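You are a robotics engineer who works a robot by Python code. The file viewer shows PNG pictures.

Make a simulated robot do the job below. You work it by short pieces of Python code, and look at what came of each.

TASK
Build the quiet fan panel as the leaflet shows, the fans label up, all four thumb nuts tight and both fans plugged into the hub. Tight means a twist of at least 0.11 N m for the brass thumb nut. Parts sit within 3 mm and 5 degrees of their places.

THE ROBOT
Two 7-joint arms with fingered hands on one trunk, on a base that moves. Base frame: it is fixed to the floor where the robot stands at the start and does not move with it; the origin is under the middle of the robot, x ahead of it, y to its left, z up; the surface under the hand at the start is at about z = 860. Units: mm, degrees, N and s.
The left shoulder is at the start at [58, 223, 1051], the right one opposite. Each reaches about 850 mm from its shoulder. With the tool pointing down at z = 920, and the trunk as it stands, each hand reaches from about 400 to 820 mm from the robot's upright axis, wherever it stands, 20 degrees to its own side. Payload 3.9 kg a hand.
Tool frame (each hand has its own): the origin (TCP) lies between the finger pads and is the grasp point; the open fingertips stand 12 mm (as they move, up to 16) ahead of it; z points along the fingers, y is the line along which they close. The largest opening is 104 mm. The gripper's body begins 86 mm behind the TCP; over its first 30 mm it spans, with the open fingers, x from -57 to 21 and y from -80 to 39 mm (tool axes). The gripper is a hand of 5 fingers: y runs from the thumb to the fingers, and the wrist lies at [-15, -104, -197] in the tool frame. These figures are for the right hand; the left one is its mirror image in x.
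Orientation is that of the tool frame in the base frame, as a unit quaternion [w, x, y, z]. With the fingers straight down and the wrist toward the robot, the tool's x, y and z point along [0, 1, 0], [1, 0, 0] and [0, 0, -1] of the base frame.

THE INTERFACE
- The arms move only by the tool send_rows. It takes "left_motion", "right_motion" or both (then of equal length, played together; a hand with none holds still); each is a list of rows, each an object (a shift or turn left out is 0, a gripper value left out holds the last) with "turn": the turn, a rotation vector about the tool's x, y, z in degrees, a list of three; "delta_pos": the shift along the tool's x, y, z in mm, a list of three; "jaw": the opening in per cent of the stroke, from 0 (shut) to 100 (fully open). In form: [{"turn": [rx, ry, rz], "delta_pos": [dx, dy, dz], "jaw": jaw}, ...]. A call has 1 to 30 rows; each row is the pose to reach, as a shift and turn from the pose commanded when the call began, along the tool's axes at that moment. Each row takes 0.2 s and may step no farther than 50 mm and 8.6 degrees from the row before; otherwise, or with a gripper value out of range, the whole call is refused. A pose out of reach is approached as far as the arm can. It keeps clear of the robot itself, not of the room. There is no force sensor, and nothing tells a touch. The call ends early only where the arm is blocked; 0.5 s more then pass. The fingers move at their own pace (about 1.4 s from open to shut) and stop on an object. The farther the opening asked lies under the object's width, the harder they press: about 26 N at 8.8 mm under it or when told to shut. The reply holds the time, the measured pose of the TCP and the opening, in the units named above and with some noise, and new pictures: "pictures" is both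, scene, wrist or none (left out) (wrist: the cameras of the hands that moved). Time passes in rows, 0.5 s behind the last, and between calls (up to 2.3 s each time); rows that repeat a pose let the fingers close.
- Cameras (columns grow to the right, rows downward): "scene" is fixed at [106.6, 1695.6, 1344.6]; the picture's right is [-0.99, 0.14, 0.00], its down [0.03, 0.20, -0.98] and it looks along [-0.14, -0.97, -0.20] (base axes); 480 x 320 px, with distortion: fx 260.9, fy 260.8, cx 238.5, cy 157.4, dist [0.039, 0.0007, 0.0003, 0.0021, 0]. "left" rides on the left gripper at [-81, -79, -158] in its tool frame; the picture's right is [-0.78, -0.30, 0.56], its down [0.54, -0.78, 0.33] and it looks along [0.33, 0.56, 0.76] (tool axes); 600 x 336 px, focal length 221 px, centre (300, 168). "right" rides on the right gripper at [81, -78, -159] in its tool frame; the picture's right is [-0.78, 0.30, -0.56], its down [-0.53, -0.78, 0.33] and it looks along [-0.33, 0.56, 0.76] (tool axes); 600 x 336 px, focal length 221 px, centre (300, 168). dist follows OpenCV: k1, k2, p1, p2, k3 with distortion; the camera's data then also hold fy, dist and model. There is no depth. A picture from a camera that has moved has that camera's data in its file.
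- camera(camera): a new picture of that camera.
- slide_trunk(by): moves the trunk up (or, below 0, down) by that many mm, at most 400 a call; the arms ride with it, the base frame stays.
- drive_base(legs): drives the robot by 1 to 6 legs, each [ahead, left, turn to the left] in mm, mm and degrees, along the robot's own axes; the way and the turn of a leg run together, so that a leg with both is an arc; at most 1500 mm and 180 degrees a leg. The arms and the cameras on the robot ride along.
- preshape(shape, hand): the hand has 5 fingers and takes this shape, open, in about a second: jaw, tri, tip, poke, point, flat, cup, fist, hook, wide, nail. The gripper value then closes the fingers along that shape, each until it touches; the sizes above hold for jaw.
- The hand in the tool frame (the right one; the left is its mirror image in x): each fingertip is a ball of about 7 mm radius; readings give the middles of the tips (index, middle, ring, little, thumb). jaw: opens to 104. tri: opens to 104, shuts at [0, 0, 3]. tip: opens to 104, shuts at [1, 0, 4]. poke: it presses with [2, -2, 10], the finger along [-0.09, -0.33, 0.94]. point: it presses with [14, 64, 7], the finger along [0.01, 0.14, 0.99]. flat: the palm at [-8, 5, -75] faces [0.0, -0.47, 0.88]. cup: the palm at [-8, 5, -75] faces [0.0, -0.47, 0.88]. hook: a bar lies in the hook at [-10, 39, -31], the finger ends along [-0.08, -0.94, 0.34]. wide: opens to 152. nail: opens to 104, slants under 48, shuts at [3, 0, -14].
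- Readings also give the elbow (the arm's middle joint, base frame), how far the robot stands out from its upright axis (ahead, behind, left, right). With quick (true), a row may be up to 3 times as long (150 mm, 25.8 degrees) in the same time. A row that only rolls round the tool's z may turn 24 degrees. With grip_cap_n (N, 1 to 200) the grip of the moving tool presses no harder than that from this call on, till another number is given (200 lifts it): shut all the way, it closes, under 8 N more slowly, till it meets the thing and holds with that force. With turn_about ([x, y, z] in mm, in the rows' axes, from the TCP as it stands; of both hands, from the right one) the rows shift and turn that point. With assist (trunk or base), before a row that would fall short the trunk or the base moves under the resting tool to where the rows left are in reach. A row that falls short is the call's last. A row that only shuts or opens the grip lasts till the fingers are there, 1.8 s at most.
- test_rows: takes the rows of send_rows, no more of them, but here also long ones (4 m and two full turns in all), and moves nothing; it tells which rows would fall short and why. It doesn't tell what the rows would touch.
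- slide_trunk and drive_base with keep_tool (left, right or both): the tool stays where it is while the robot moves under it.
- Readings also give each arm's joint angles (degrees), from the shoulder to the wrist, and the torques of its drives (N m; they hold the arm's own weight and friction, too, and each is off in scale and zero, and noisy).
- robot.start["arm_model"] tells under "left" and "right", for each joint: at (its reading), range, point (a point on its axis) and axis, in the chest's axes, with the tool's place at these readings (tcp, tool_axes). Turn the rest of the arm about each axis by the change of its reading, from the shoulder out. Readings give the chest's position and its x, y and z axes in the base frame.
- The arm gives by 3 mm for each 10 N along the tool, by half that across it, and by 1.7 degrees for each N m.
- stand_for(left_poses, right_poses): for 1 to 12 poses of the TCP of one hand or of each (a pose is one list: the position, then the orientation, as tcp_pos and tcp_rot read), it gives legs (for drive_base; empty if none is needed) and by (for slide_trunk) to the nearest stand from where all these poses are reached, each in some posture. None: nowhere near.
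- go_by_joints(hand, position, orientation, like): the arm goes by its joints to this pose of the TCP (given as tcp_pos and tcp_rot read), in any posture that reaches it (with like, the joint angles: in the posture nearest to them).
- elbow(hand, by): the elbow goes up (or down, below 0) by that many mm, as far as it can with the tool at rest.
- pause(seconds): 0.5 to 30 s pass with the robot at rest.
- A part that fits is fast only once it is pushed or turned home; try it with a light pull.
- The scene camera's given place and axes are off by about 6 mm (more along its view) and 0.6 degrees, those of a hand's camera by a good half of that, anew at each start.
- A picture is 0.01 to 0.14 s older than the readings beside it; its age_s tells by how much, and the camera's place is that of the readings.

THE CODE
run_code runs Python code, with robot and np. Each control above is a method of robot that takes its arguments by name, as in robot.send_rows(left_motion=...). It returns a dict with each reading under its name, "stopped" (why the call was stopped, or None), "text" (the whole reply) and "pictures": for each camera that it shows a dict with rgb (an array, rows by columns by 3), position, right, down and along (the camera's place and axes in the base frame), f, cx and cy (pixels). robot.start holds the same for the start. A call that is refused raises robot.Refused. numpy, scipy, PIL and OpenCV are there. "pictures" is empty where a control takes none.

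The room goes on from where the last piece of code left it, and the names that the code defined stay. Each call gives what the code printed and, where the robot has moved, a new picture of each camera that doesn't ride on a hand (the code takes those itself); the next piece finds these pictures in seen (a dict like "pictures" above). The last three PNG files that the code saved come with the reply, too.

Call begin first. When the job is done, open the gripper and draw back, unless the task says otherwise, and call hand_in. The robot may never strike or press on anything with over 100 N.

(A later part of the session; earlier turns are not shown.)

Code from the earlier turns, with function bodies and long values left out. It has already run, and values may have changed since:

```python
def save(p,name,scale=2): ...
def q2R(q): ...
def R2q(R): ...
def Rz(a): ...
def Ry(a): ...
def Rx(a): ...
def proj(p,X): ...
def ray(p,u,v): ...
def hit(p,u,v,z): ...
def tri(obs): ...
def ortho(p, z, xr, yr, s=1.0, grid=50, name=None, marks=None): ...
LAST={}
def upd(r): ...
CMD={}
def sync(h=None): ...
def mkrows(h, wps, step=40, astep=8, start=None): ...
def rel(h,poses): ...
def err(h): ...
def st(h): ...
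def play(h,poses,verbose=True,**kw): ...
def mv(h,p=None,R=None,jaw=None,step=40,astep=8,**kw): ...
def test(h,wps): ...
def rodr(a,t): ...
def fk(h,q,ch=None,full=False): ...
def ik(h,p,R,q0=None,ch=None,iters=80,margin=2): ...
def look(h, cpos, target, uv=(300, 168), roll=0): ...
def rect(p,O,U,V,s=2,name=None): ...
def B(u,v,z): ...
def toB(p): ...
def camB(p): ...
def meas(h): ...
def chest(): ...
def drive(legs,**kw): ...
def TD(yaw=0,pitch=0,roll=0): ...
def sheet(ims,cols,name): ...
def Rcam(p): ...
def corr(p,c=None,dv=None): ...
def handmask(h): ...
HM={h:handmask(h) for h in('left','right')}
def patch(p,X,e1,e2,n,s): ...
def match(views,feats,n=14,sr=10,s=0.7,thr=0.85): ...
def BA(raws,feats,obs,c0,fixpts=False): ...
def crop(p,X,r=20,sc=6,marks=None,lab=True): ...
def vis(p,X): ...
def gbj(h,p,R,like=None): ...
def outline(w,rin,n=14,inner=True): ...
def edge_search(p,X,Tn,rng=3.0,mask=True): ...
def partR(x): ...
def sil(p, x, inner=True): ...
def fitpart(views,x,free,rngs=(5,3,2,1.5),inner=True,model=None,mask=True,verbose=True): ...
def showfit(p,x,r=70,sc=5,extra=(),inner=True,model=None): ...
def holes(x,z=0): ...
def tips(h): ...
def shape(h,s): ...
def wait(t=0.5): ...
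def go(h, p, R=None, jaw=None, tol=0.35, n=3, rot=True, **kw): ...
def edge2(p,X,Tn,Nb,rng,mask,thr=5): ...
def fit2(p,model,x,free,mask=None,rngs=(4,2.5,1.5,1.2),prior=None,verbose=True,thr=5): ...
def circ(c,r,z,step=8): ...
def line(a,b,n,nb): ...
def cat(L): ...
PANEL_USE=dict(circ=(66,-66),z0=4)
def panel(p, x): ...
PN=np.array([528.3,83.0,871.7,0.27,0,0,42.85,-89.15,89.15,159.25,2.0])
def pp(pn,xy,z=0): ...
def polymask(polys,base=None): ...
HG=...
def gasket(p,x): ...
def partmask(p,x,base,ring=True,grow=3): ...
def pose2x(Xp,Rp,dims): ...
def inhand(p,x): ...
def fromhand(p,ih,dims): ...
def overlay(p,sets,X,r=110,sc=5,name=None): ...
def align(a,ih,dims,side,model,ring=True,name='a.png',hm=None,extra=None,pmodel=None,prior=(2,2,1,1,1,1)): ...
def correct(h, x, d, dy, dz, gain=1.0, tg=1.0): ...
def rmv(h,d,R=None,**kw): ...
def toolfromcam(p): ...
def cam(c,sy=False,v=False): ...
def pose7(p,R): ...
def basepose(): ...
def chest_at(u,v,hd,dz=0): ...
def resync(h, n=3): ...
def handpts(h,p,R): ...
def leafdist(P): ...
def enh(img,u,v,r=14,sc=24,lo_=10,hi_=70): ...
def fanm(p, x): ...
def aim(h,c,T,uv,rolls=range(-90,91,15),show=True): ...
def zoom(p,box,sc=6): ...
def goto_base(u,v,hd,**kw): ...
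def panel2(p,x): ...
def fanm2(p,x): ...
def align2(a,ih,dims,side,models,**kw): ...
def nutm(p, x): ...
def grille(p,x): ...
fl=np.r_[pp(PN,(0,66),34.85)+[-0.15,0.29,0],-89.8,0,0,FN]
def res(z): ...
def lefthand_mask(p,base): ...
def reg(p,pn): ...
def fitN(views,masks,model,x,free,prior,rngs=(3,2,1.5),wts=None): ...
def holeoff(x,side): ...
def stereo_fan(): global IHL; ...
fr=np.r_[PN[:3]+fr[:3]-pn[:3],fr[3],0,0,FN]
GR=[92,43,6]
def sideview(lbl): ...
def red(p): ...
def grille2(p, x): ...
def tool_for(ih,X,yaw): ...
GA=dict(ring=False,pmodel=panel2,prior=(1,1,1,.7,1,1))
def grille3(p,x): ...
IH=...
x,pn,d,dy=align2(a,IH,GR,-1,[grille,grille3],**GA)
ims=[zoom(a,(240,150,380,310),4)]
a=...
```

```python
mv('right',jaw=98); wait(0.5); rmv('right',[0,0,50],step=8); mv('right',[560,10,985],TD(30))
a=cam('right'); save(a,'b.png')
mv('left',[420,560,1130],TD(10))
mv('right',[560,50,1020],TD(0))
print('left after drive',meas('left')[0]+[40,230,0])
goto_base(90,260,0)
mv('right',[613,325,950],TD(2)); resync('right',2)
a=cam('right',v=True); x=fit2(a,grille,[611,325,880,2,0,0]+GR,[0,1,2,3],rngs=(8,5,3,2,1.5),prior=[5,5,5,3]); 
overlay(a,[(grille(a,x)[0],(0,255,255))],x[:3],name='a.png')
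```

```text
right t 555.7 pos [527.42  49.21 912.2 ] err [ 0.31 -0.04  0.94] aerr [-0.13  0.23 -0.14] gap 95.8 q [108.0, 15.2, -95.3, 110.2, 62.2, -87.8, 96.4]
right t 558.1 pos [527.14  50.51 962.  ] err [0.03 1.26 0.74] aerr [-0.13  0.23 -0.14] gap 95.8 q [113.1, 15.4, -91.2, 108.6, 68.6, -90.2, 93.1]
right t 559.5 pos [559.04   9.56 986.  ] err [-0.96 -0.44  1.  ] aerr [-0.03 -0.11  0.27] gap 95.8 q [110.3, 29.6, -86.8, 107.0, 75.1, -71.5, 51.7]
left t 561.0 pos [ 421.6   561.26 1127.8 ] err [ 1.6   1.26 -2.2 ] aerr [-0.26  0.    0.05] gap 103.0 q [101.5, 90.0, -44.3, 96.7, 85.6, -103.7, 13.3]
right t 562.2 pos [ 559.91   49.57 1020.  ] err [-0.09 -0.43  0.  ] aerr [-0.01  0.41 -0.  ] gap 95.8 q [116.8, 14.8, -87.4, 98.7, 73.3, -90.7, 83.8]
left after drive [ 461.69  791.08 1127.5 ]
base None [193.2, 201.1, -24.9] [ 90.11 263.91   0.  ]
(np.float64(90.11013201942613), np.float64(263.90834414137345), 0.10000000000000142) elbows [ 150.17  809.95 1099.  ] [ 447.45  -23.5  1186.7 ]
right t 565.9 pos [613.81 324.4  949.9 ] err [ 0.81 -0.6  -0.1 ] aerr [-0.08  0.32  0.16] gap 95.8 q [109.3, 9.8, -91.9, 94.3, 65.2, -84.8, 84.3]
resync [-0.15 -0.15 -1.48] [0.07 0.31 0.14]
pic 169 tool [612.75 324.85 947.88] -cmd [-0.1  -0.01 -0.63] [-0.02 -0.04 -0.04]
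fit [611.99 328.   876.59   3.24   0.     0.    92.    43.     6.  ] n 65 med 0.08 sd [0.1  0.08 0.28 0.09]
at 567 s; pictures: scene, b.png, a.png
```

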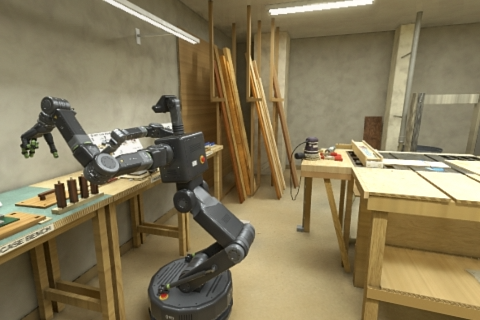

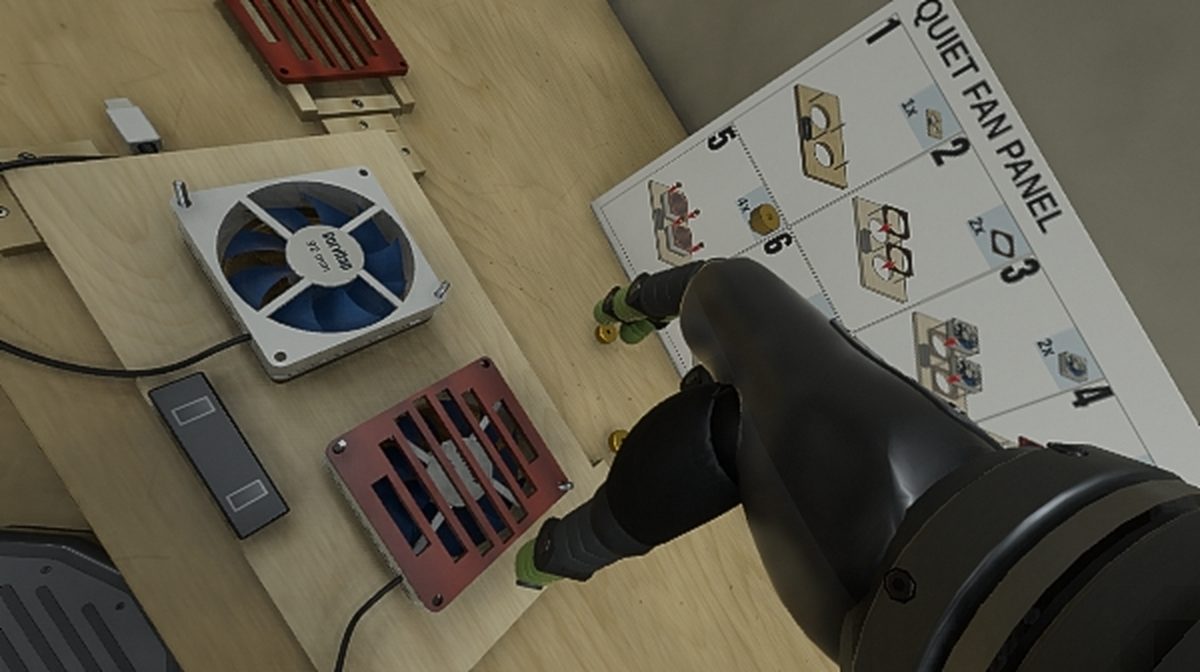

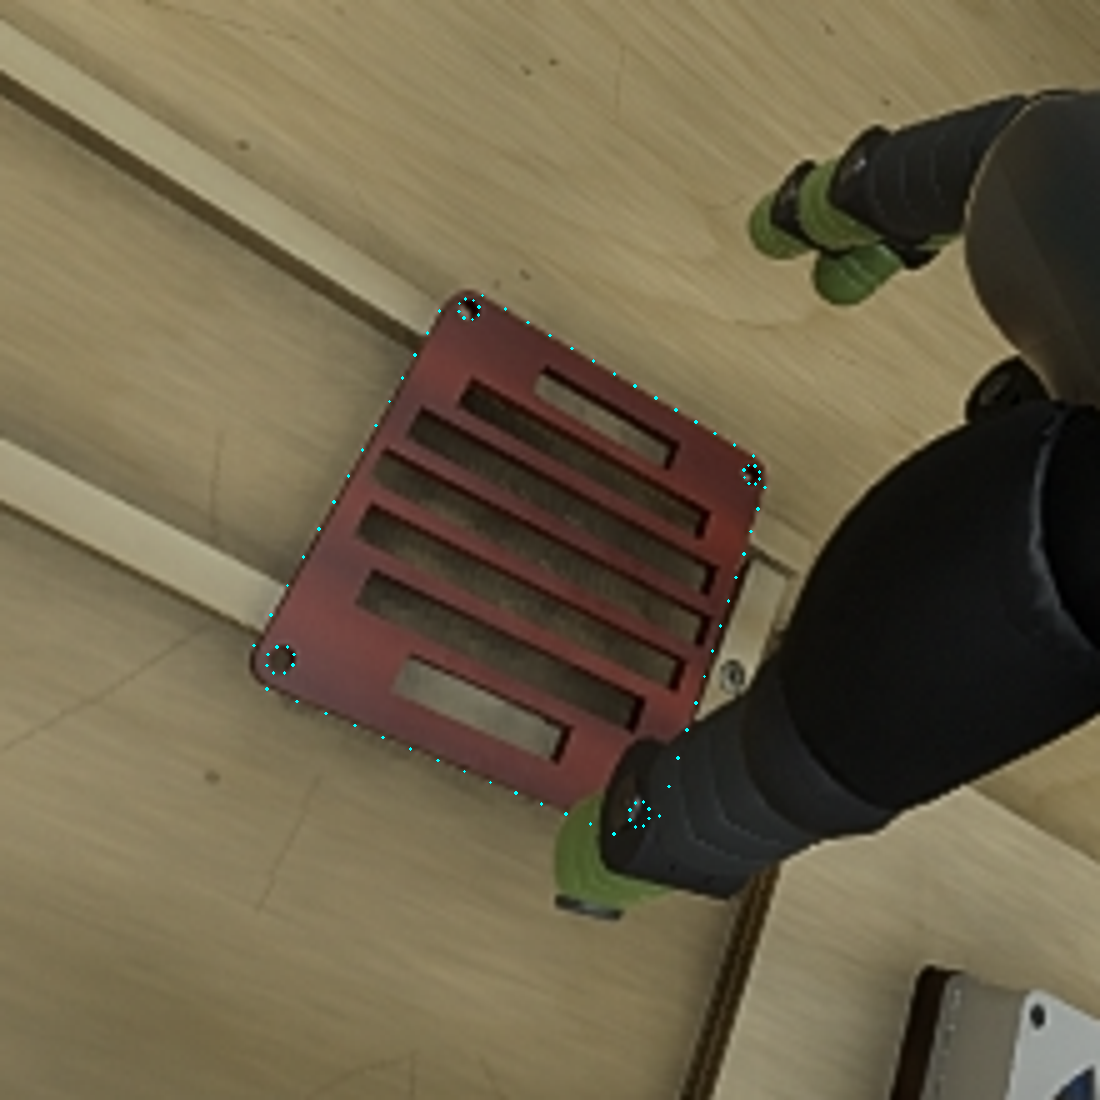

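```python
mv('right',[612,328,905],TD(3.2),jaw=100,step=15)
a=cam('right',v=True); x=fit2(a,grille,x,[0,1,2,3],prior=[3,3,2,2]); off=x[:3]-a['tool'][0]; print(off,np.array(LAST['right_fingertips'])[[0,1,4]].ravel())
rmv('right',[off[0]-0.5,off[1],off[2]-1.2],step=5)
mv('right',jaw=77); wait(1); print(LAST['right_finger_gap'],np.array(LAST['right_fingertips'])[[0,1,4]].ravel())
rmv('right',[0,0,15],step=3)
a=cam('right',v=True); x=fit2(a,grille,list(a['tool'][0]+[1,0,1])+[3.2,0,0]+GR,[0,1,2,3,4,5],HG,prior=[3,3,2,2,2,2]); IH=inhand(a,x); print(IH[0])
overlay(a,[(grille(a,x)[0][fit2.ok],(0,255,255))],x[:3],name='a.png')
```

```text
right t 568.2 pos [611.99 328.3  905.  ] err [-0.01  0.3   0.  ] aerr [ 0.    0.   -0.06] gap 104.0 q [105.4, 9.6, -95.5, 95.6, 60.4, -81.5, 86.9]
pic 170 tool [612.2  328.1  905.83] -cmd [0.2  0.1  0.83] [ 0.    0.   -0.09]
fit [612.57 328.03 878.23   3.32   0.     0.    92.    43.     6.  ] n 54 med 0.062 sd [0.13 0.07 0.26 0.12]
[  0.37  -0.07 -27.6 ] [  8.9  59.    3.7  -8.7  58.6   4.1   0.3 -58.9   2. ]
right t 569.8 pos [611.76 328.08 876.7 ] err [-0.11  0.15  0.5 ] aerr [-0.06 -0.1  -0.06] gap 104.0 q [103.5, 9.2, -98.2, 95.7, 57.9, -79.4, 89.1]
right t 570.9 pos [611.98 327.85 876.7 ] err [ 0.11 -0.08  0.5 ] aerr [ 0.    0.   -0.06] gap 90.7 q [103.5, 9.3, -98.2, 95.7, 57.9, -79.3, 89.0]
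90.7 [  8.9  50.4   3.8  -9.6  50.4   3.1   0.6 -50.4   5. ]
right t 573.4 pos [612.85 328.37 892.  ] err [0.97 0.43 0.8 ] aerr [0.   0.   0.04] gap 85.9 q [104.7, 9.5, -96.8, 95.7, 59.4, -80.4, 87.8]
pic 171 tool [611.56 328.76 891.82] -cmd [-0.32  0.83  0.62] [ 0.07  0.09 -0.08]
fit [611.95 329.66 900.11   5.42 -10.31  -0.1   92.    43.     6.  ] n 43 med 0.165 sd [0.14 0.11 0.25 0.16 0.69 0.49]
[ 0.89  0.43 -8.29]
at 573 s; pictures: scene, a.png
```

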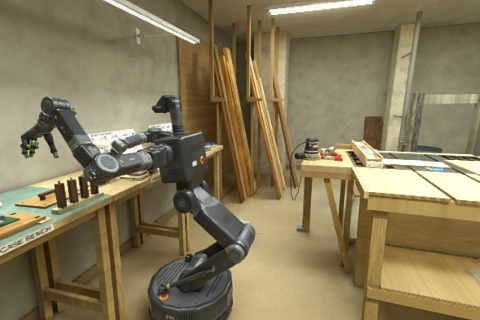

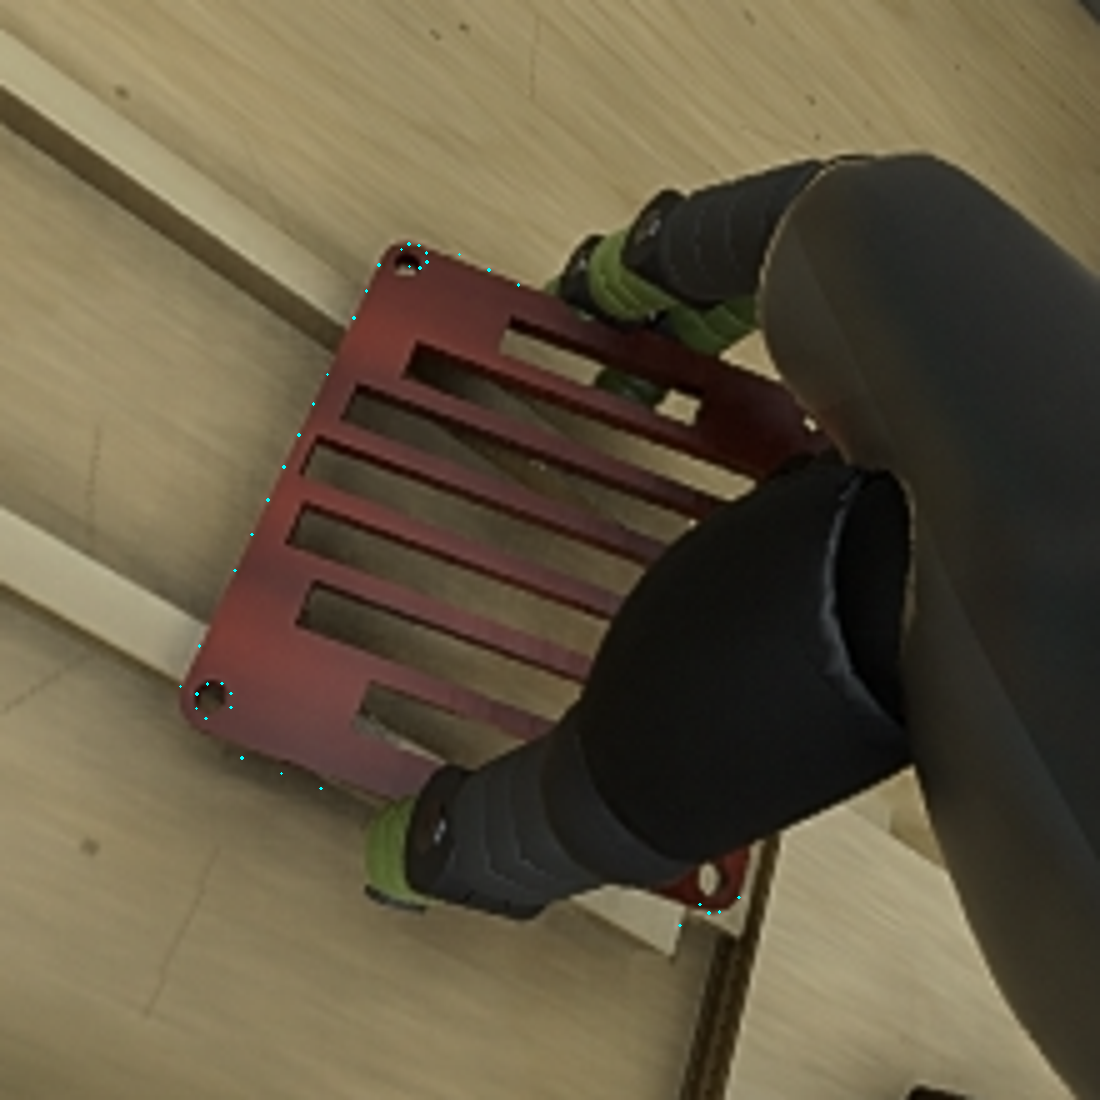

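```python
y=fit2(a,grille,[612,329,902,5,-20,0]+GR,[0,1,2,3,4,5],HG,rngs=(7,5,3,2),prior=[4,4,4,3,6,4]); print(holes(y,-6))
rmv('right',[0,0,-9],step=2); a=cam('right'); ims=[zoom(a,(200,120,400,320),3)]
mv('right',jaw=88); wait(0.5); rmv('right',[0,0,-5],step=2); a=cam('right'); ims.append(zoom(a,(200,120,400,320),3))
mv('right',jaw=100); wait(1); a=cam('right'); ims.append(zoom(a,(200,120,400,320),3))
sheet(ims,3,'a.png')
x=fit2(a,grille,[612.5,328,878,3.3,0,0]+GR,[0,1,2,3,4,5],rngs=(7,5,3,2),prior=[4,4,2,3,2,2]); print(inhand(a,x)[0],np.array(LAST['right_fingertips'])[[0,1,4]].ravel())
```

```text
fit [611.68 331.92 907.51   4.72 -20.14   3.5   92.    43.     6.  ] n 50 med 0.17 sd [0.13 0.12 0.27 0.14 0.8  0.44]
[[566.42 364.96 890.23]
 [656.6  294.69 913.54]
 [648.49 371.74 885.19]
 [574.53 287.91 918.59]]
right t 574.8 pos [612.8  328.46 883.5 ] err [0.93 0.53 1.3 ] aerr [ 0.22  0.14 -0.12] gap 86.3 q [103.8, 9.4, -97.2, 95.8, 58.5, -80.0, 88.4]
right t 575.6 pos [612.45 328.51 882.9 ] err [0.57 0.58 0.7 ] aerr [0.   0.   0.04] gap 89.4 q [103.8, 9.4, -97.4, 95.8, 58.4, -80.0, 88.5]
right t 577.2 pos [613.4  329.07 877.7 ] err [1.53 1.14 0.5 ] aerr [0.   0.   0.04] gap 91.4 q [103.3, 9.4, -97.6, 95.7, 57.8, -79.7, 88.6]
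right t 579.2 pos [613.45 329.2  877.6 ] err [1.58 1.27 0.4 ] aerr [ 0.1  -0.06  0.04] gap 100.9 q [103.3, 9.3, -97.7, 95.7, 57.8, -79.8, 88.6]
fit [606.08 331.21 892.77   3.15  -0.85   8.35  92.    43.     6.  ] n 49 med 0.177 sd [0.19 0.1  0.36 0.13 0.41 0.39]
[  2.35  -6.19 -14.78] [  8.5  59.1   2.3  -9.3  59.    3.7   0.2 -58.4   2.5]
at 580 s; pictures: scene, a.png
```

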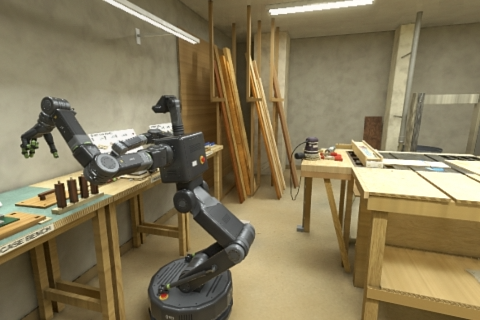

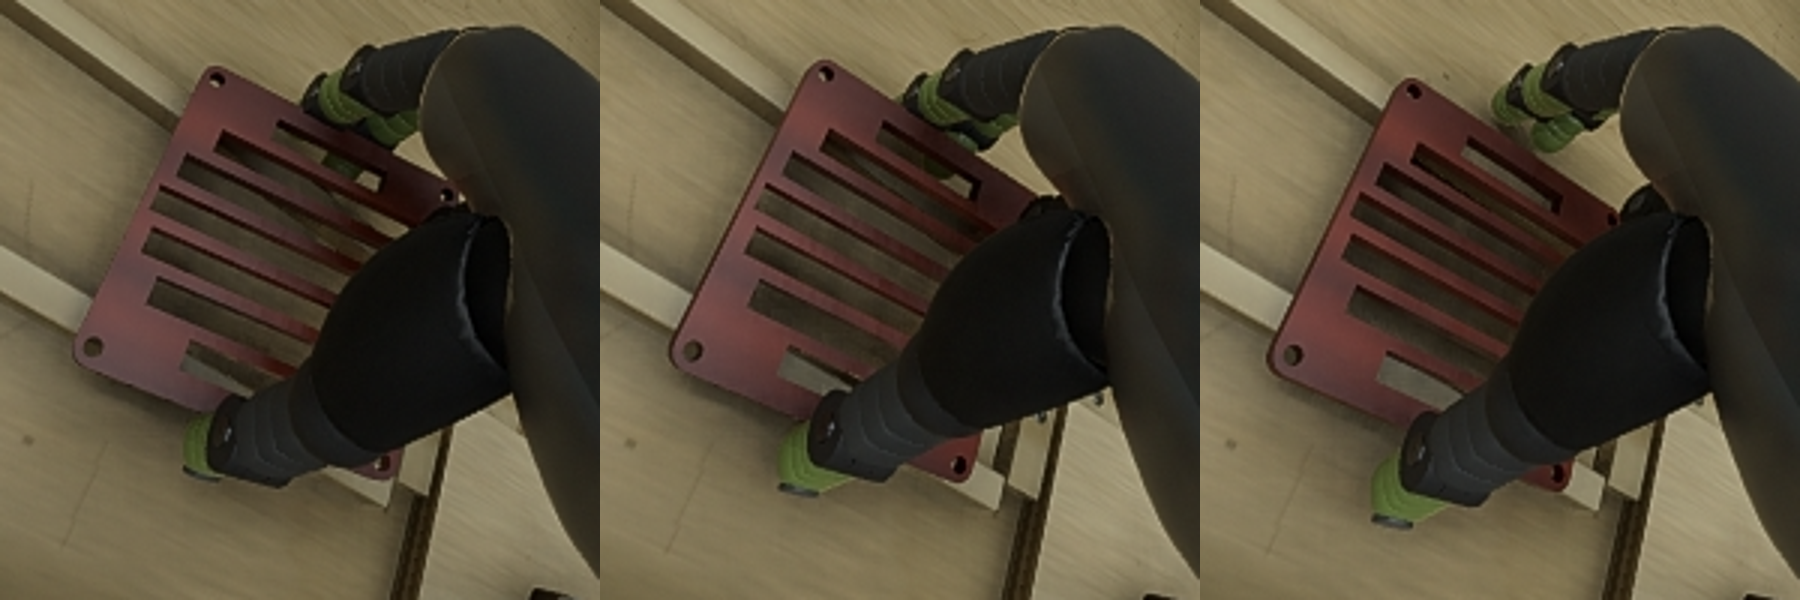

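```python
wait(0.5); a=cam('right',v=True)
res_=[]
for x0 in ([609,328,878,3.3,0,0],[606,328,878,3.3,0,0],[606,331,892,3,0,8],[608,329,884,3,0,4]):
    y=fit2(a,grille,x0+GR,[0,1,2,3,4,5],rngs=(5,3,2,1.5),prior=[4,4,4,3,4,4]); res_.append(y)
sheet([overlay(a,[(grille(a,y)[0],(0,255,255))],y[:3],r=95,sc=4) for y in (res_[1],res_[2])],2,'a.png')
```

```text
pic 175 tool [612.39 329.24 877.99] -cmd [0.52 1.31 0.78] [ 0.11 -0.    0.03]
fit [607.88 329.86 884.78   4.25   2.84   3.5   92.    43.     6.  ] n 43 med 0.124 sd [0.26 0.15 0.42 0.17 0.57 0.63]
fit [611.12 326.5  869.09   5.07   0.32  -0.19  92.    43.     6.  ] n 32 med 0.055 sd [0.44 0.3  1.64 0.3  1.09 1.31]
fit [606.06 331.15 892.7    3.17  -0.99   8.16  92.    43.     6.  ] n 44 med 0.067 sd [0.16 0.11 0.35 0.12 0.42 0.37]
fit [608.57 329.5  882.23   4.74   3.99   1.68  92.    43.     6.  ] n 42 med 0.109 sd [0.15 0.12 0.33 0.14 0.39 0.42]
at 581 s; pictures: scene, a.png
```

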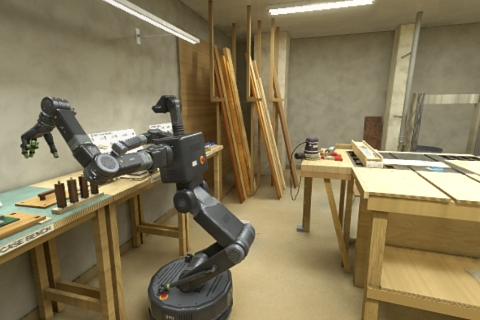

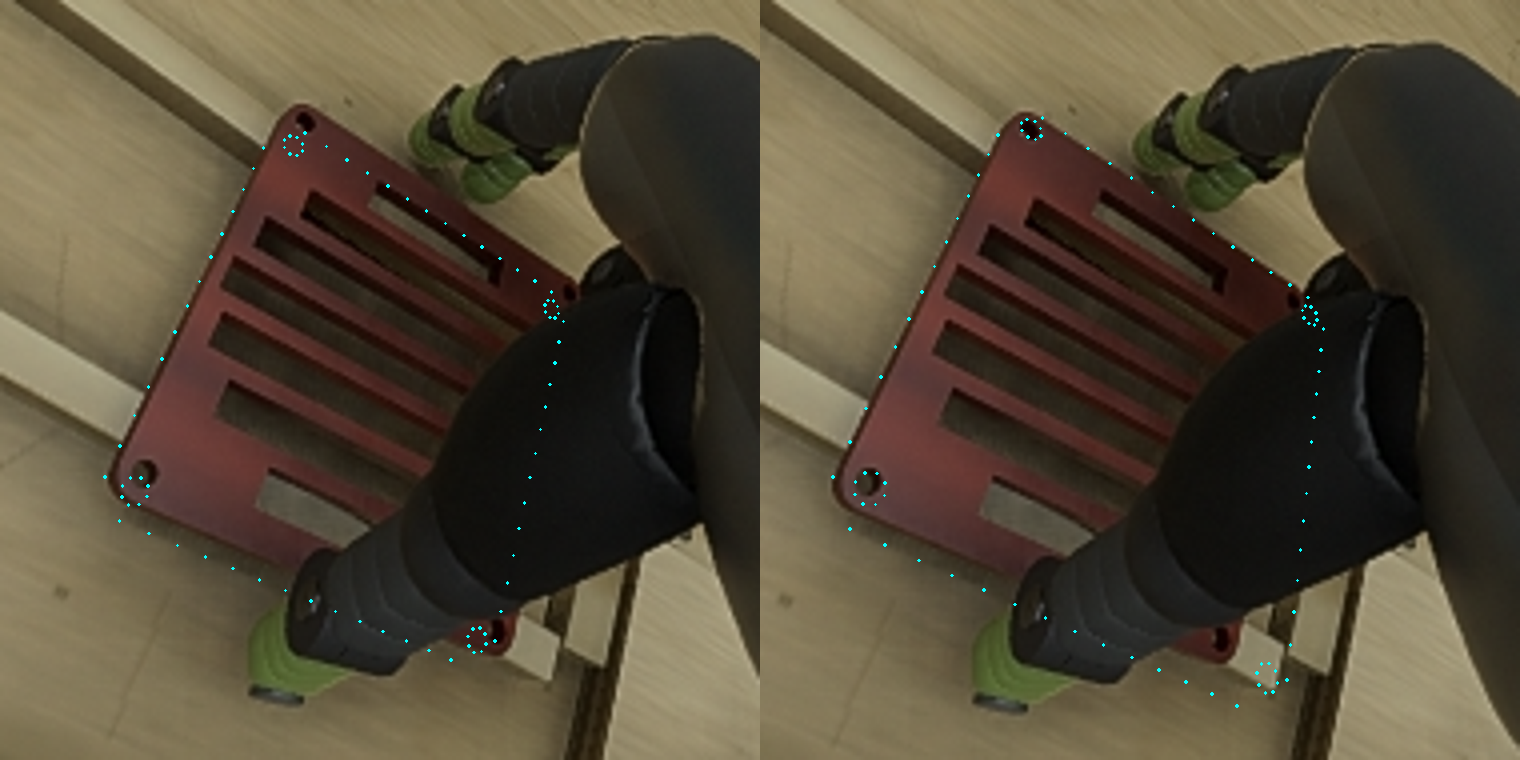

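```python
H=np.array([hit(a,200+(u-1200)/3,120+v/3,878) for u,v in [(1413,91),(1292,354),(1558,473),(1612,218)]]); print(H,np.linalg.norm(H-np.roll(H,1,0),axis=1),H.mean(0))
x=fit2(a,grille,list(H.mean(0))+[np.degrees(np.arctan2(*(H[0]-H[1])[1::-1])),0,0]+GR,[0,1,2,3,4,5],rngs=(3,2,1.5),prior=[4,4,2,3,2,2]); print(inhand(a,x)[0])
overlay(a,[(grille(a,x)[0],(0,255,255))],x[:3],r=95,sc=4,name='a.png')
```

```text
[[649.79 373.65 878.  ]
 [568.05 366.51 878.  ]
 [575.11 284.21 878.  ]
 [657.54 291.63 878.  ]] [82.38 82.05 82.6  82.76] [612.62 329.   878.  ]
fit [612.36 328.52 877.93   4.91   0.33   0.43  92.    43.     6.  ] n 44 med 0.054 sd [0.33 0.21 1.11 0.2  0.48 0.85]
[-0.72 -0.07  0.05]
at 581 s; pictures: a.png
```

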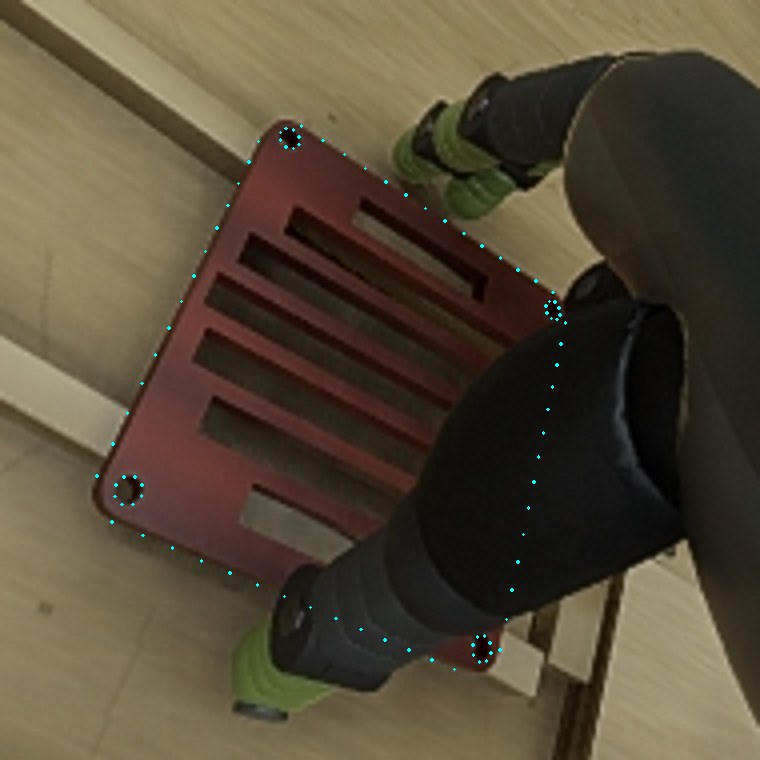

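```python
rmv('right',[0,-0.5,1.2],TD(4.9))
def ghold(a,x):
    y=fit2(a,grille,x,[0,1,2,3,4,5],HG,rngs=(3,2,1.5),prior=[2,2,2,2,2,2]); print('ih',inhand(a,y)[0],LAST['right_finger_gap'],np.array(LAST['right_fingertips'])[[0,1,4]].ravel()); return y
x=np.r_[x[:4],0,0,GR]
mv('right',jaw=83); wait(1); a=cam('right'); x=ghold(a,x); IH=inhand(a,x); ims=[zoom(a,(200,120,400,320),3)]
rmv('right',[0,0,4],step=1); a=cam('right'); x=ghold(a,fromhand(a,IH,GR)); ims.append(zoom(a,(200,120,400,320),3))
sheet(ims,2,'a.png')
```

```text
right t 581.2 pos [613.09 327.37 878.2 ] err [ 1.21 -0.06 -0.2 ] aerr [ 0.    0.   -0.26] gap 100.9 q [103.3, 9.8, -97.5, 95.9, 57.9, -78.9, 87.1]
right t 582.2 pos [613.17 327.19 878.4 ] err [ 1.3  -0.24 -0.  ] aerr [ 0.    0.   -0.26] gap 88.1 q [103.3, 9.8, -97.5, 95.9, 57.9, -78.9, 87.1]
fit [613.13 327.77 877.68   5.2    0.35   0.08  92.    43.     6.  ] n 45 med 0.048 sd [0.35 0.2  1.13 0.2  0.4  0.87]
ih [-0.87 -0.08  1.56] 88.9 [  8.   50.1   4.5  -9.1  51.6   3.6   0.2 -52.4   3.2]
right t 584.5 pos [612.41 327.17 883.6 ] err [ 0.54 -0.26  1.2 ] aerr [ 0.    0.   -0.26] gap 88.9 q [103.6, 9.9, -97.2, 95.9, 58.3, -79.2, 86.8]
fit [612.37 327.85 881.8    5.32  -1.24   0.13  92.    43.     6.  ] n 45 med 0.068 sd [0.41 0.21 1.13 0.21 0.38 0.77]
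ih [-0.48 -0.01  1.28] 88.9 [  9.4  49.6   4.2  -9.1  51.6   3.6   0.5 -52.3   3.1]
at 585 s; pictures: scene, a.png
```

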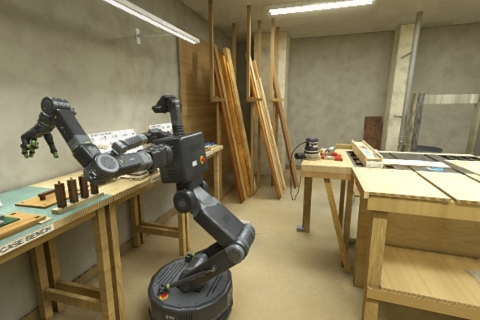

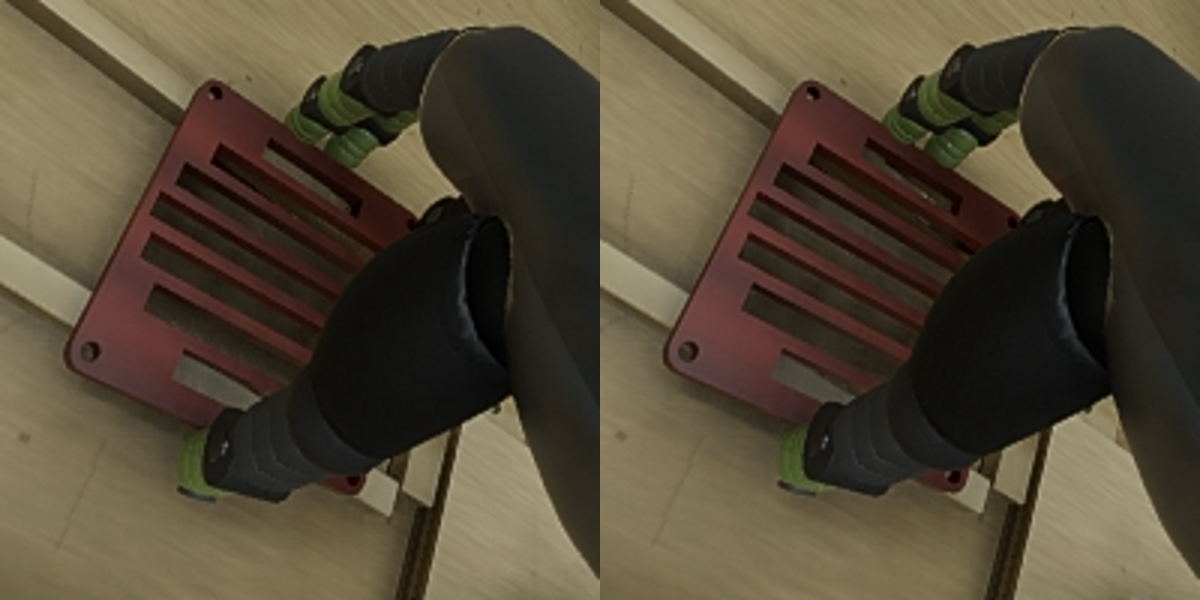

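```python
IH=inhand(a,x)
rmv('right',[0,0,6],step=2)
for i in range(3):
    wait(1.5); a=cam('right'); x=ghold(a,fromhand(a,IH,GR)); IH=inhand(a,x)
```

```text
right t 585.7 pos [612.73 327.43 889.  ] err [ 0.86 -0.    0.6 ] aerr [ 0.    0.   -0.26] gap 89.6 q [104.1, 9.9, -96.7, 96.1, 58.8, -79.6, 86.6]
fit [611.83 327.63 885.21   5.65  -0.17  -0.08  92.    43.     6.  ] n 42 med 0.061 sd [0.51 0.28 1.58 0.29 0.48 1.21]
ih [-0.96 -0.15  2.01] 88.8 [  9.4  49.6   4.2  -8.1  51.3   4.2  -0.2 -52.7   2.4]
fit [612.43 327.39 884.49   5.95   0.19  -0.51  92.    43.     6.  ] n 42 med 0.077 sd [0.49 0.26 1.49 0.27 0.46 1.13]
ih [-1.26  0.41  2.73] 89.0 [  9.4  49.6   4.2  -8.1  52.1   4.2  -0.2 -52.7   2.4]
fit [612.38 327.58 884.28   5.8    1.04  -1.12  92.    43.     6.  ] n 42 med 0.05 sd [0.46 0.21 1.24 0.22 0.43 0.87]
ih [-1.06  0.37  2.95] 87.1 [  9.4  49.6   4.2  -8.3  51.3   3.8  -0.2 -52.7   2.4]
at 590 s; pictures: scene
```

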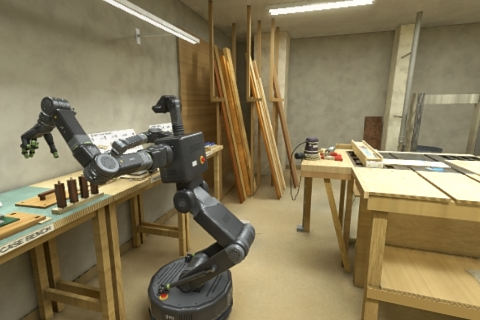

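```python
rmv('right',[0,0,-6.5],step=2); mv('right',jaw=97); wait(0.7)
rmv('right',[0,0,15],step=5); a=cam('right',v=True); x=fit2(a,grille,[612.4,328,877.9,5.8,0,0]+GR,[0,1,2,3],rngs=(3,2,1.5),prior=[3,3,2,2]); off=x[:3]-a['tool'][0]; print(off)
mv('right',CMD['right'][0]+[off[0],off[1],off[2]-0.3],TD(x[3]+0.2),step=4)
a=cam('right'); x=fit2(a,grille,x,[0,1,2,3],rngs=(3,2,1.5),prior=[3,3,2,2]); print(inhand(a,x)[0])
mv('right',jaw=81); wait(1); a=cam('right'); x=ghold(a,x); IH=inhand(a,x)
rmv('right',[0,0,6],step=1.5); ims=[]
for i in range(4):
    a=cam('right'); x=ghold(a,fromhand(a,IH,GR)); IH=inhand(a,x); ims.append(zoom(a,(210,130,380,300),3)); wait(1.5)
sheet(ims,2,'a.png')
```

```text
right t 591.5 pos [612.89 328.27 882.6 ] err [1.02 0.84 0.7 ] aerr [ 0.    0.   -0.26] gap 86.6 q [103.4, 9.9, -97.1, 95.9, 58.0, -79.3, 86.8]
right t 593.1 pos [612.8  328.23 882.7 ] err [0.92 0.8  0.8 ] aerr [ 0.    0.   -0.26] gap 98.0 q [103.4, 9.9, -97.1, 96.0, 58.0, -79.3, 86.8]
right t 594.7 pos [612.29 327.66 897.5 ] err [0.42 0.23 0.6 ] aerr [ 0.    0.   -0.26] gap 100.3 q [105.7, 10.0, -96.5, 96.2, 60.4, -79.8, 86.3]
pic 181 tool [612.29 327.22 897.74] -cmd [ 0.42 -0.21  0.83] [-0.12  0.04 -0.28]
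fit [612.36 327.1  877.91   5.82   0.     0.    92.    43.     6.  ] n 52 med 0.062 sd [0.13 0.07 0.25 0.11]
[  0.07  -0.11 -19.83]
right t 596.3 pos [614.14 326.76 877.6 ] err [ 2.2  -0.55  0.82] aerr [-0.3   0.17 -0.31] gap 100.3 q [103.7, 10.2, -97.7, 96.3, 58.2, -78.2, 86.3]
fit [612.67 327.99 877.92   5.8    0.     0.    92.    43.     6.  ] n 44 med 0.069 sd [0.13 0.08 0.29 0.13]
[ 0.2  -0.32  0.17]
right t 597.3 pos [613.05 327.69 876.9 ] err [1.11 0.37 0.12] aerr [-0.3   0.17 -0.31] gap 89.8 q [103.6, 10.1, -97.8, 96.2, 58.1, -78.2, 86.3]
fit [614.25 328.5  878.45   6.     0.61  -0.17  92.    43.     6.  ] n 44 med 0.067 sd [0.34 0.17 0.99 0.18 0.38 0.73]
ih [ 0.08  1.15 -0.87] 89.0 [  9.6  50.7   4.7  -8.3  51.2   4.   -0.2 -50.2   3.3]
right t 599.5 pos [612.17 326.73 882.  ] err [ 0.23 -0.59 -0.78] aerr [-0.3   0.17 -0.31] gap 88.6 q [104.1, 10.2, -97.3, 96.4, 58.7, -78.6, 86.0]
fit [612.38 328.22 882.65   5.98   0.74  -0.35  92.    43.     6.  ] n 42 med 0.037 sd [0.44 0.2  1.17 0.2  0.39 0.82]
ih [ 0.12  0.94 -0.61] 88.6 [  9.6  49.9   4.   -8.3  51.2   4.   -0.2 -50.2   3.3]
fit [612.61 327.93 882.67   5.6    1.41  -0.62  92.    43.     6.  ] n 42 med 0.039 sd [0.44 0.19 1.17 0.21 0.4  0.82]
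ih [ 0.04  0.9  -0.44] 88.3 [  9.6  49.9   4.   -8.3  51.2   4.    0.8 -51.8   3.6]
fit [612.93 327.89 882.41   5.96   1.15  -0.47  92.    43.     6.  ] n 42 med 0.045 sd [0.43 0.2  1.16 0.2  0.4  0.81]
ih [-0.12  1.23 -0.17] 87.2 [  9.6  49.9   4.   -8.3  51.2   4.    0.1 -50.4   2.7]
fit [612.77 327.91 882.45   5.9    1.73  -0.52  92.    43.     6.  ] n 42 med 0.055 sd [0.46 0.2  1.23 0.21 0.41 0.86]
ih [-0.08  1.09 -0.21] 88.8 [  9.6  51.8   4.5  -8.3  51.2   4.    0.1 -50.4   2.7]
at 606 s; pictures: scene, a.png
```

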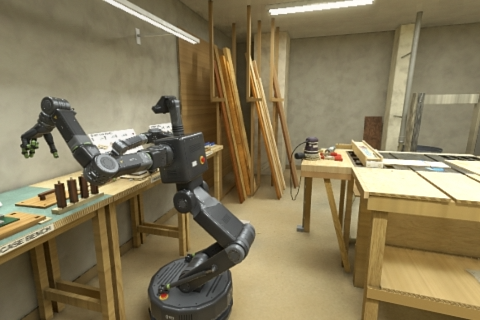

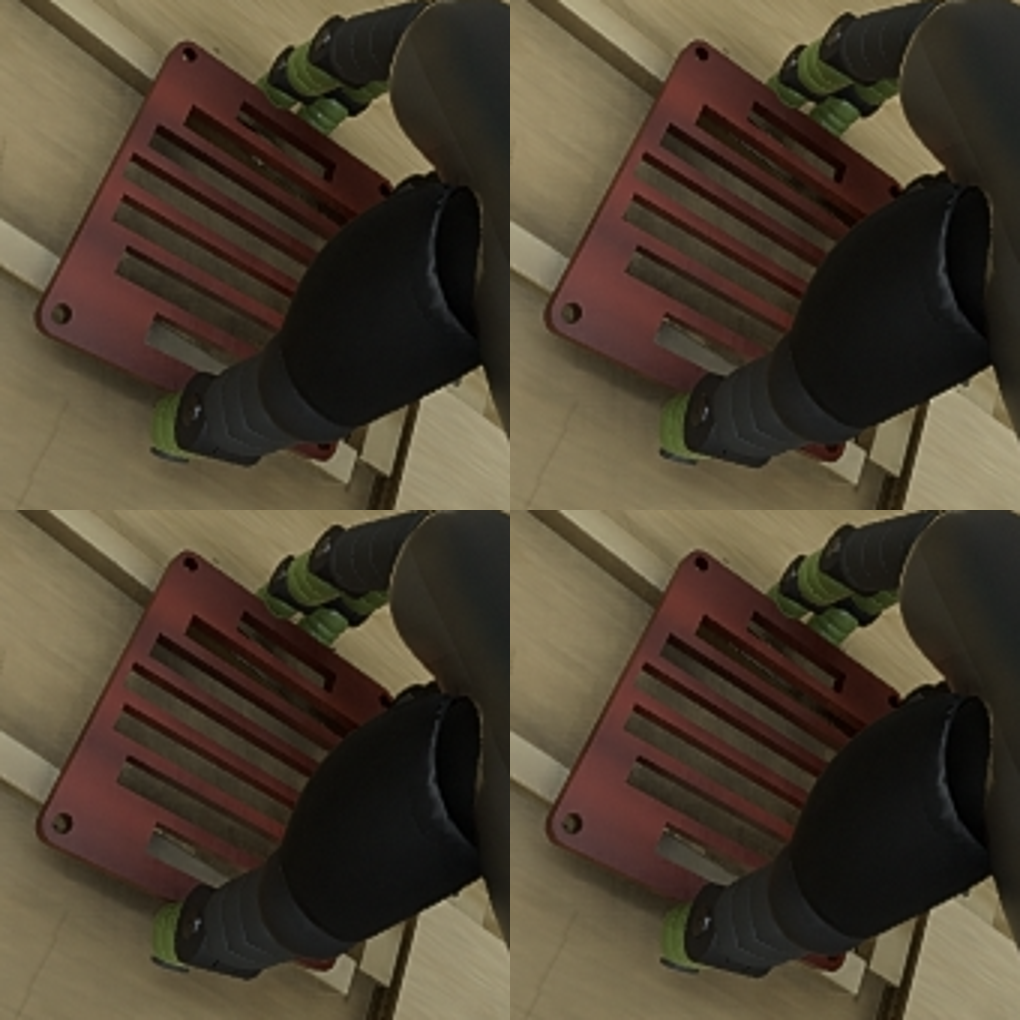

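```python
PANEL_USE['z0']=42
p,R=tool_for(IH,pp(PN,(0,66),50.6+6+9),0.27)
rmv('right',[0,0,65],step=13,verbose=False); mv('right',p+[0,0,8],R,step=20,verbose=False); mv('right',p,step=8)
def align_g(a,ih,side,name='a.png'):
    x=fit2(a,grille,fromhand(a,ih,GR),[0,1,2,3,4,5],HG,rngs=(2.5,1.5,1.2),prior=[.7,.7,.7,.7,1,1],verbose=False); ok=fit2.ok; md=fit2.med
    pn=fit2(a,panel2,PN,[0,1,2,3],partmask(a,x,HG,False),prior=[3,3,.5,.3],verbose=False)
    xr=x.copy(); xr[:3]=PN[:3]+Rz(PN[3]-pn[3])@(x[:3]-pn[:3]); xr[3]+=PN[3]-pn[3]; d,dy=holeoff(xr,side)
    print('d',d,'dy %.2f'%dy,'tilt',x[4:6],'ih',inhand(a,x)[0],'n',ok.sum(),round(md,3),'pn',pn[:4]-PN[:4])
    overlay(a,[(grille(a,x)[0][ok],(0,255,255)),(panel2(a,pn)[0][fit2.ok],(0,0,255))],x[:3],name=name)
    return x,d,dy
a=cam('right'); x,d,dy=align_g(a,IH,1); IH=inhand(a,x)
for i in range(4):
    correct('right',x,d,dy,2.5,0.9,0.5)
    a=cam('right'); x,d,dy=align_g(a,IH,1); IH=inhand(a,x)
    if np.linalg.norm(d[:2])<0.45 and abs(dy)<0.35: break
if np.linalg.norm(d[:2])<0.6 and abs(dy)<0.45:
    rmv('right',[-d[0],-d[1],-d[2]-5],step=1.5)
    a=cam('right',v=True); x,d,dy=align_g(a,IH,1)
```

```text
right t 610.3 pos [525.8 150.4 937.9] err [-1.1   1.33  0.8 ] aerr [ 0.13 -0.11  0.17] gap 89.4 q [111.9, 41.4, -94.1, 129.6, 65.6, -88.0, 88.7]
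d [-1.19  1.63  9.83] dy -0.34 tilt [-1.99  0.17] ih [-0.06  0.88 -0.06] n 36 0.06 pn [ 0.51  0.27 -0.41  0.09]
right t 611.4 pos [528.14 147.52 930.7 ] err [0.18 0.02 0.94] aerr [-0.04 -0.01 -0.3 ] gap 88.0 q [110.8, 42.4, -94.5, 130.1, 64.0, -87.0, 88.9]
d [-0.17 -0.45  2.83] dy -0.30 tilt [ 0.23 -0.21] ih [-0.15  0.69  0.05] n 33 0.063 pn [-0.56  0.39 -1.09  0.06]
right t 612.1 pos [529.32 149.73 929.8 ] err [1.19 1.81 0.37] aerr [0.04 0.05 0.16] gap 88.6 q [110.6, 42.4, -94.5, 129.9, 63.9, -86.4, 88.4]
d [0.22 0.57 1.52] dy 0.45 tilt [-1.17 -0.15] ih [-0.27  0.61  0.25] n 36 0.068 pn [ 0.85 -0.75 -0.26  0.09]
right t 612.9 pos [528.15 147.97 931.  ] err [0.21 0.62 0.59] aerr [-0.07  0.07 -0.01] gap 87.2 q [110.6, 42.8, -94.2, 129.9, 64.3, -86.4, 88.6]
d [ 0.38 -0.87  2.99] dy 0.00 tilt [ 1.32 -0.23] ih [-0.35  0.75  0.3 ] n 32 0.058 pn [ 1.4   0.61 -0.67  0.07]
right t 613.6 pos [529.29 148.83 930.1 ] err [1.68 0.63 0.17] aerr [ 0.11 -0.15 -0.1 ] gap 89.2 q [110.6, 42.3, -94.4, 129.9, 64.1, -87.0, 88.8]
d [-0.04  0.    2.07] dy 0.20 tilt [ 0.31 -0.1 ] ih [-0.3   0.83  0.52] n 36 0.085 pn [ 1.05  0.06 -1.09  0.04]
right t 615.0 pos [527.49 148.43 923.2 ] err [-0.16  0.24  0.33] aerr [ 0.11 -0.15 -0.1 ] gap 88.2 q [109.7, 42.2, -94.9, 130.1, 62.8, -86.7, 89.3]
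pic 193 tool [527.33 149.19 922.09] -cmd [-0.32  1.   -0.78] [ 0.11 -0.16 -0.19]
d [ 0.12  0.05 -5.17] dy 0.12 tilt [-0.39  0.08] ih [-0.2   0.82  0.53] n 36 0.078 pn [-0.03 -0.12 -1.58 -0.05]
at 615 s; pictures: scene, a.png
```

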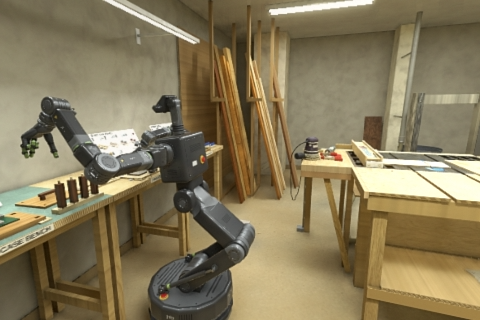

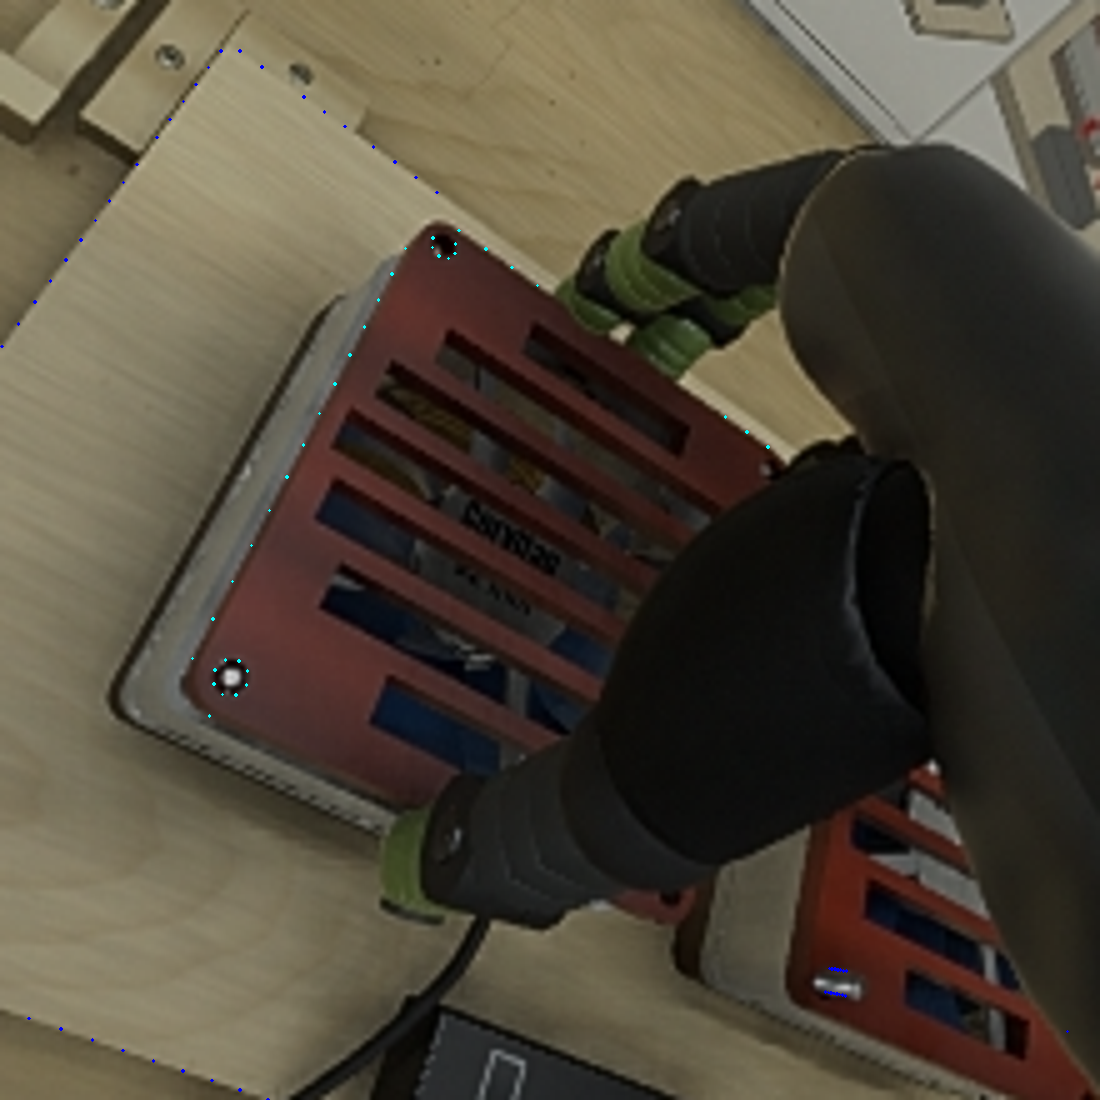

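```python
rmv('right',[0,0,-10],step=2); mv('right',jaw=98); wait(0.5); rmv('right',[0,0,50],step=8); mv('right',[580,60,1000],TD(45))
a=cam('right'); save(a,'b.png')
def grilletop(p,x):
    P,N=outline(x[6],0,n=20,inner=False); R=partR(x); c=R.T@(p['position']-x[:3]); v=((c[:2]-P)*N).sum(1)>0
    L=[(np.c_[P,np.where(v,-x[8],0)],np.c_[-N[:,1],N[:,0],0*N[:,0]],np.c_[N,0*N[:,0]])]
    for s in((1,1),(-1,-1)): L.append(circ(np.array(s)*41.25,2.5,0,45))
    X,T,N=cat(L); return X@R.T+x[:3],T@R.T,N@R.T
pn=fit2(a,panel2,PN,[0,1,2,3],partmask(a,fl,partmask(a,fr,HM['right'],False),False),prior=[3,3,1,.3]); ar=reg(a,pn)
GL=fit2(ar,grilletop,list(pp(PN,(0,66),41))+[0.27,0,0]+GR,[0,1,2,3,4,5],rngs=(2.5,1.5,1.2),prior=[2,2,2,2,1,1]); GRr=fit2(ar,grilletop,list(pp(PN,(0,-66),41))+[0.27,0,0]+GR,[0,1,2,3,4,5],rngs=(2.5,1.5,1.2),prior=[2,2,2,2,1,1])
print(GL[:3]-pp(PN,(0,66)),GRr[:3]-pp(PN,(0,-66)))
```

```text
right t 616.4 pos [526.6  148.68 913.4 ] err [-1.05  0.49  0.53] aerr [ 0.21 -0.21 -0.16] gap 88.2 q [108.5, 42.1, -95.7, 130.5, 61.0, -86.4, 90.1]
right t 618.2 pos [526.46 148.51 913.4 ] err [-1.19  0.31  0.53] aerr [ 0.05 -0.24 -0.  ] gap 100.9 q [108.5, 42.2, -95.6, 130.5, 61.1, -86.4, 90.0]
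right t 620.9 pos [527.18 148.62 962.9 ] err [-0.47  0.42  0.03] aerr [ 0.05 -0.24 -0.  ] gap 100.9 q [115.5, 42.1, -92.5, 128.7, 70.1, -88.0, 86.9]
right t 622.6 pos [579.5   59.15 999.3 ] err [-0.5  -0.85 -0.7 ] aerr [ 0.07 -0.25 -0.21] gap 100.9 q [109.6, 61.4, -83.8, 109.8, 97.8, -66.7, 5.8]
fit [528.77  82.75 870.84   0.24   0.     0.    42.85 -89.15  89.15 159.25   2.  ] n 105 med 0.067 sd [0.04 0.08 0.1  0.02]
fit [527.61 149.74 912.52   0.34   0.56   0.42  92.    43.     6.  ] n 95 med 0.116 sd [0.07 0.11 0.35 0.11 0.32 0.39]
fit [528.89  17.33 912.62   1.02  -0.93   0.42  92.    43.     6.  ] n 66 med 0.069 sd [0.07 0.07 0.48 0.12 0.42 0.73]
[-0.38  0.75 40.82] [ 0.28  0.33 40.92]
at 623 s; pictures: scene, b.png
```

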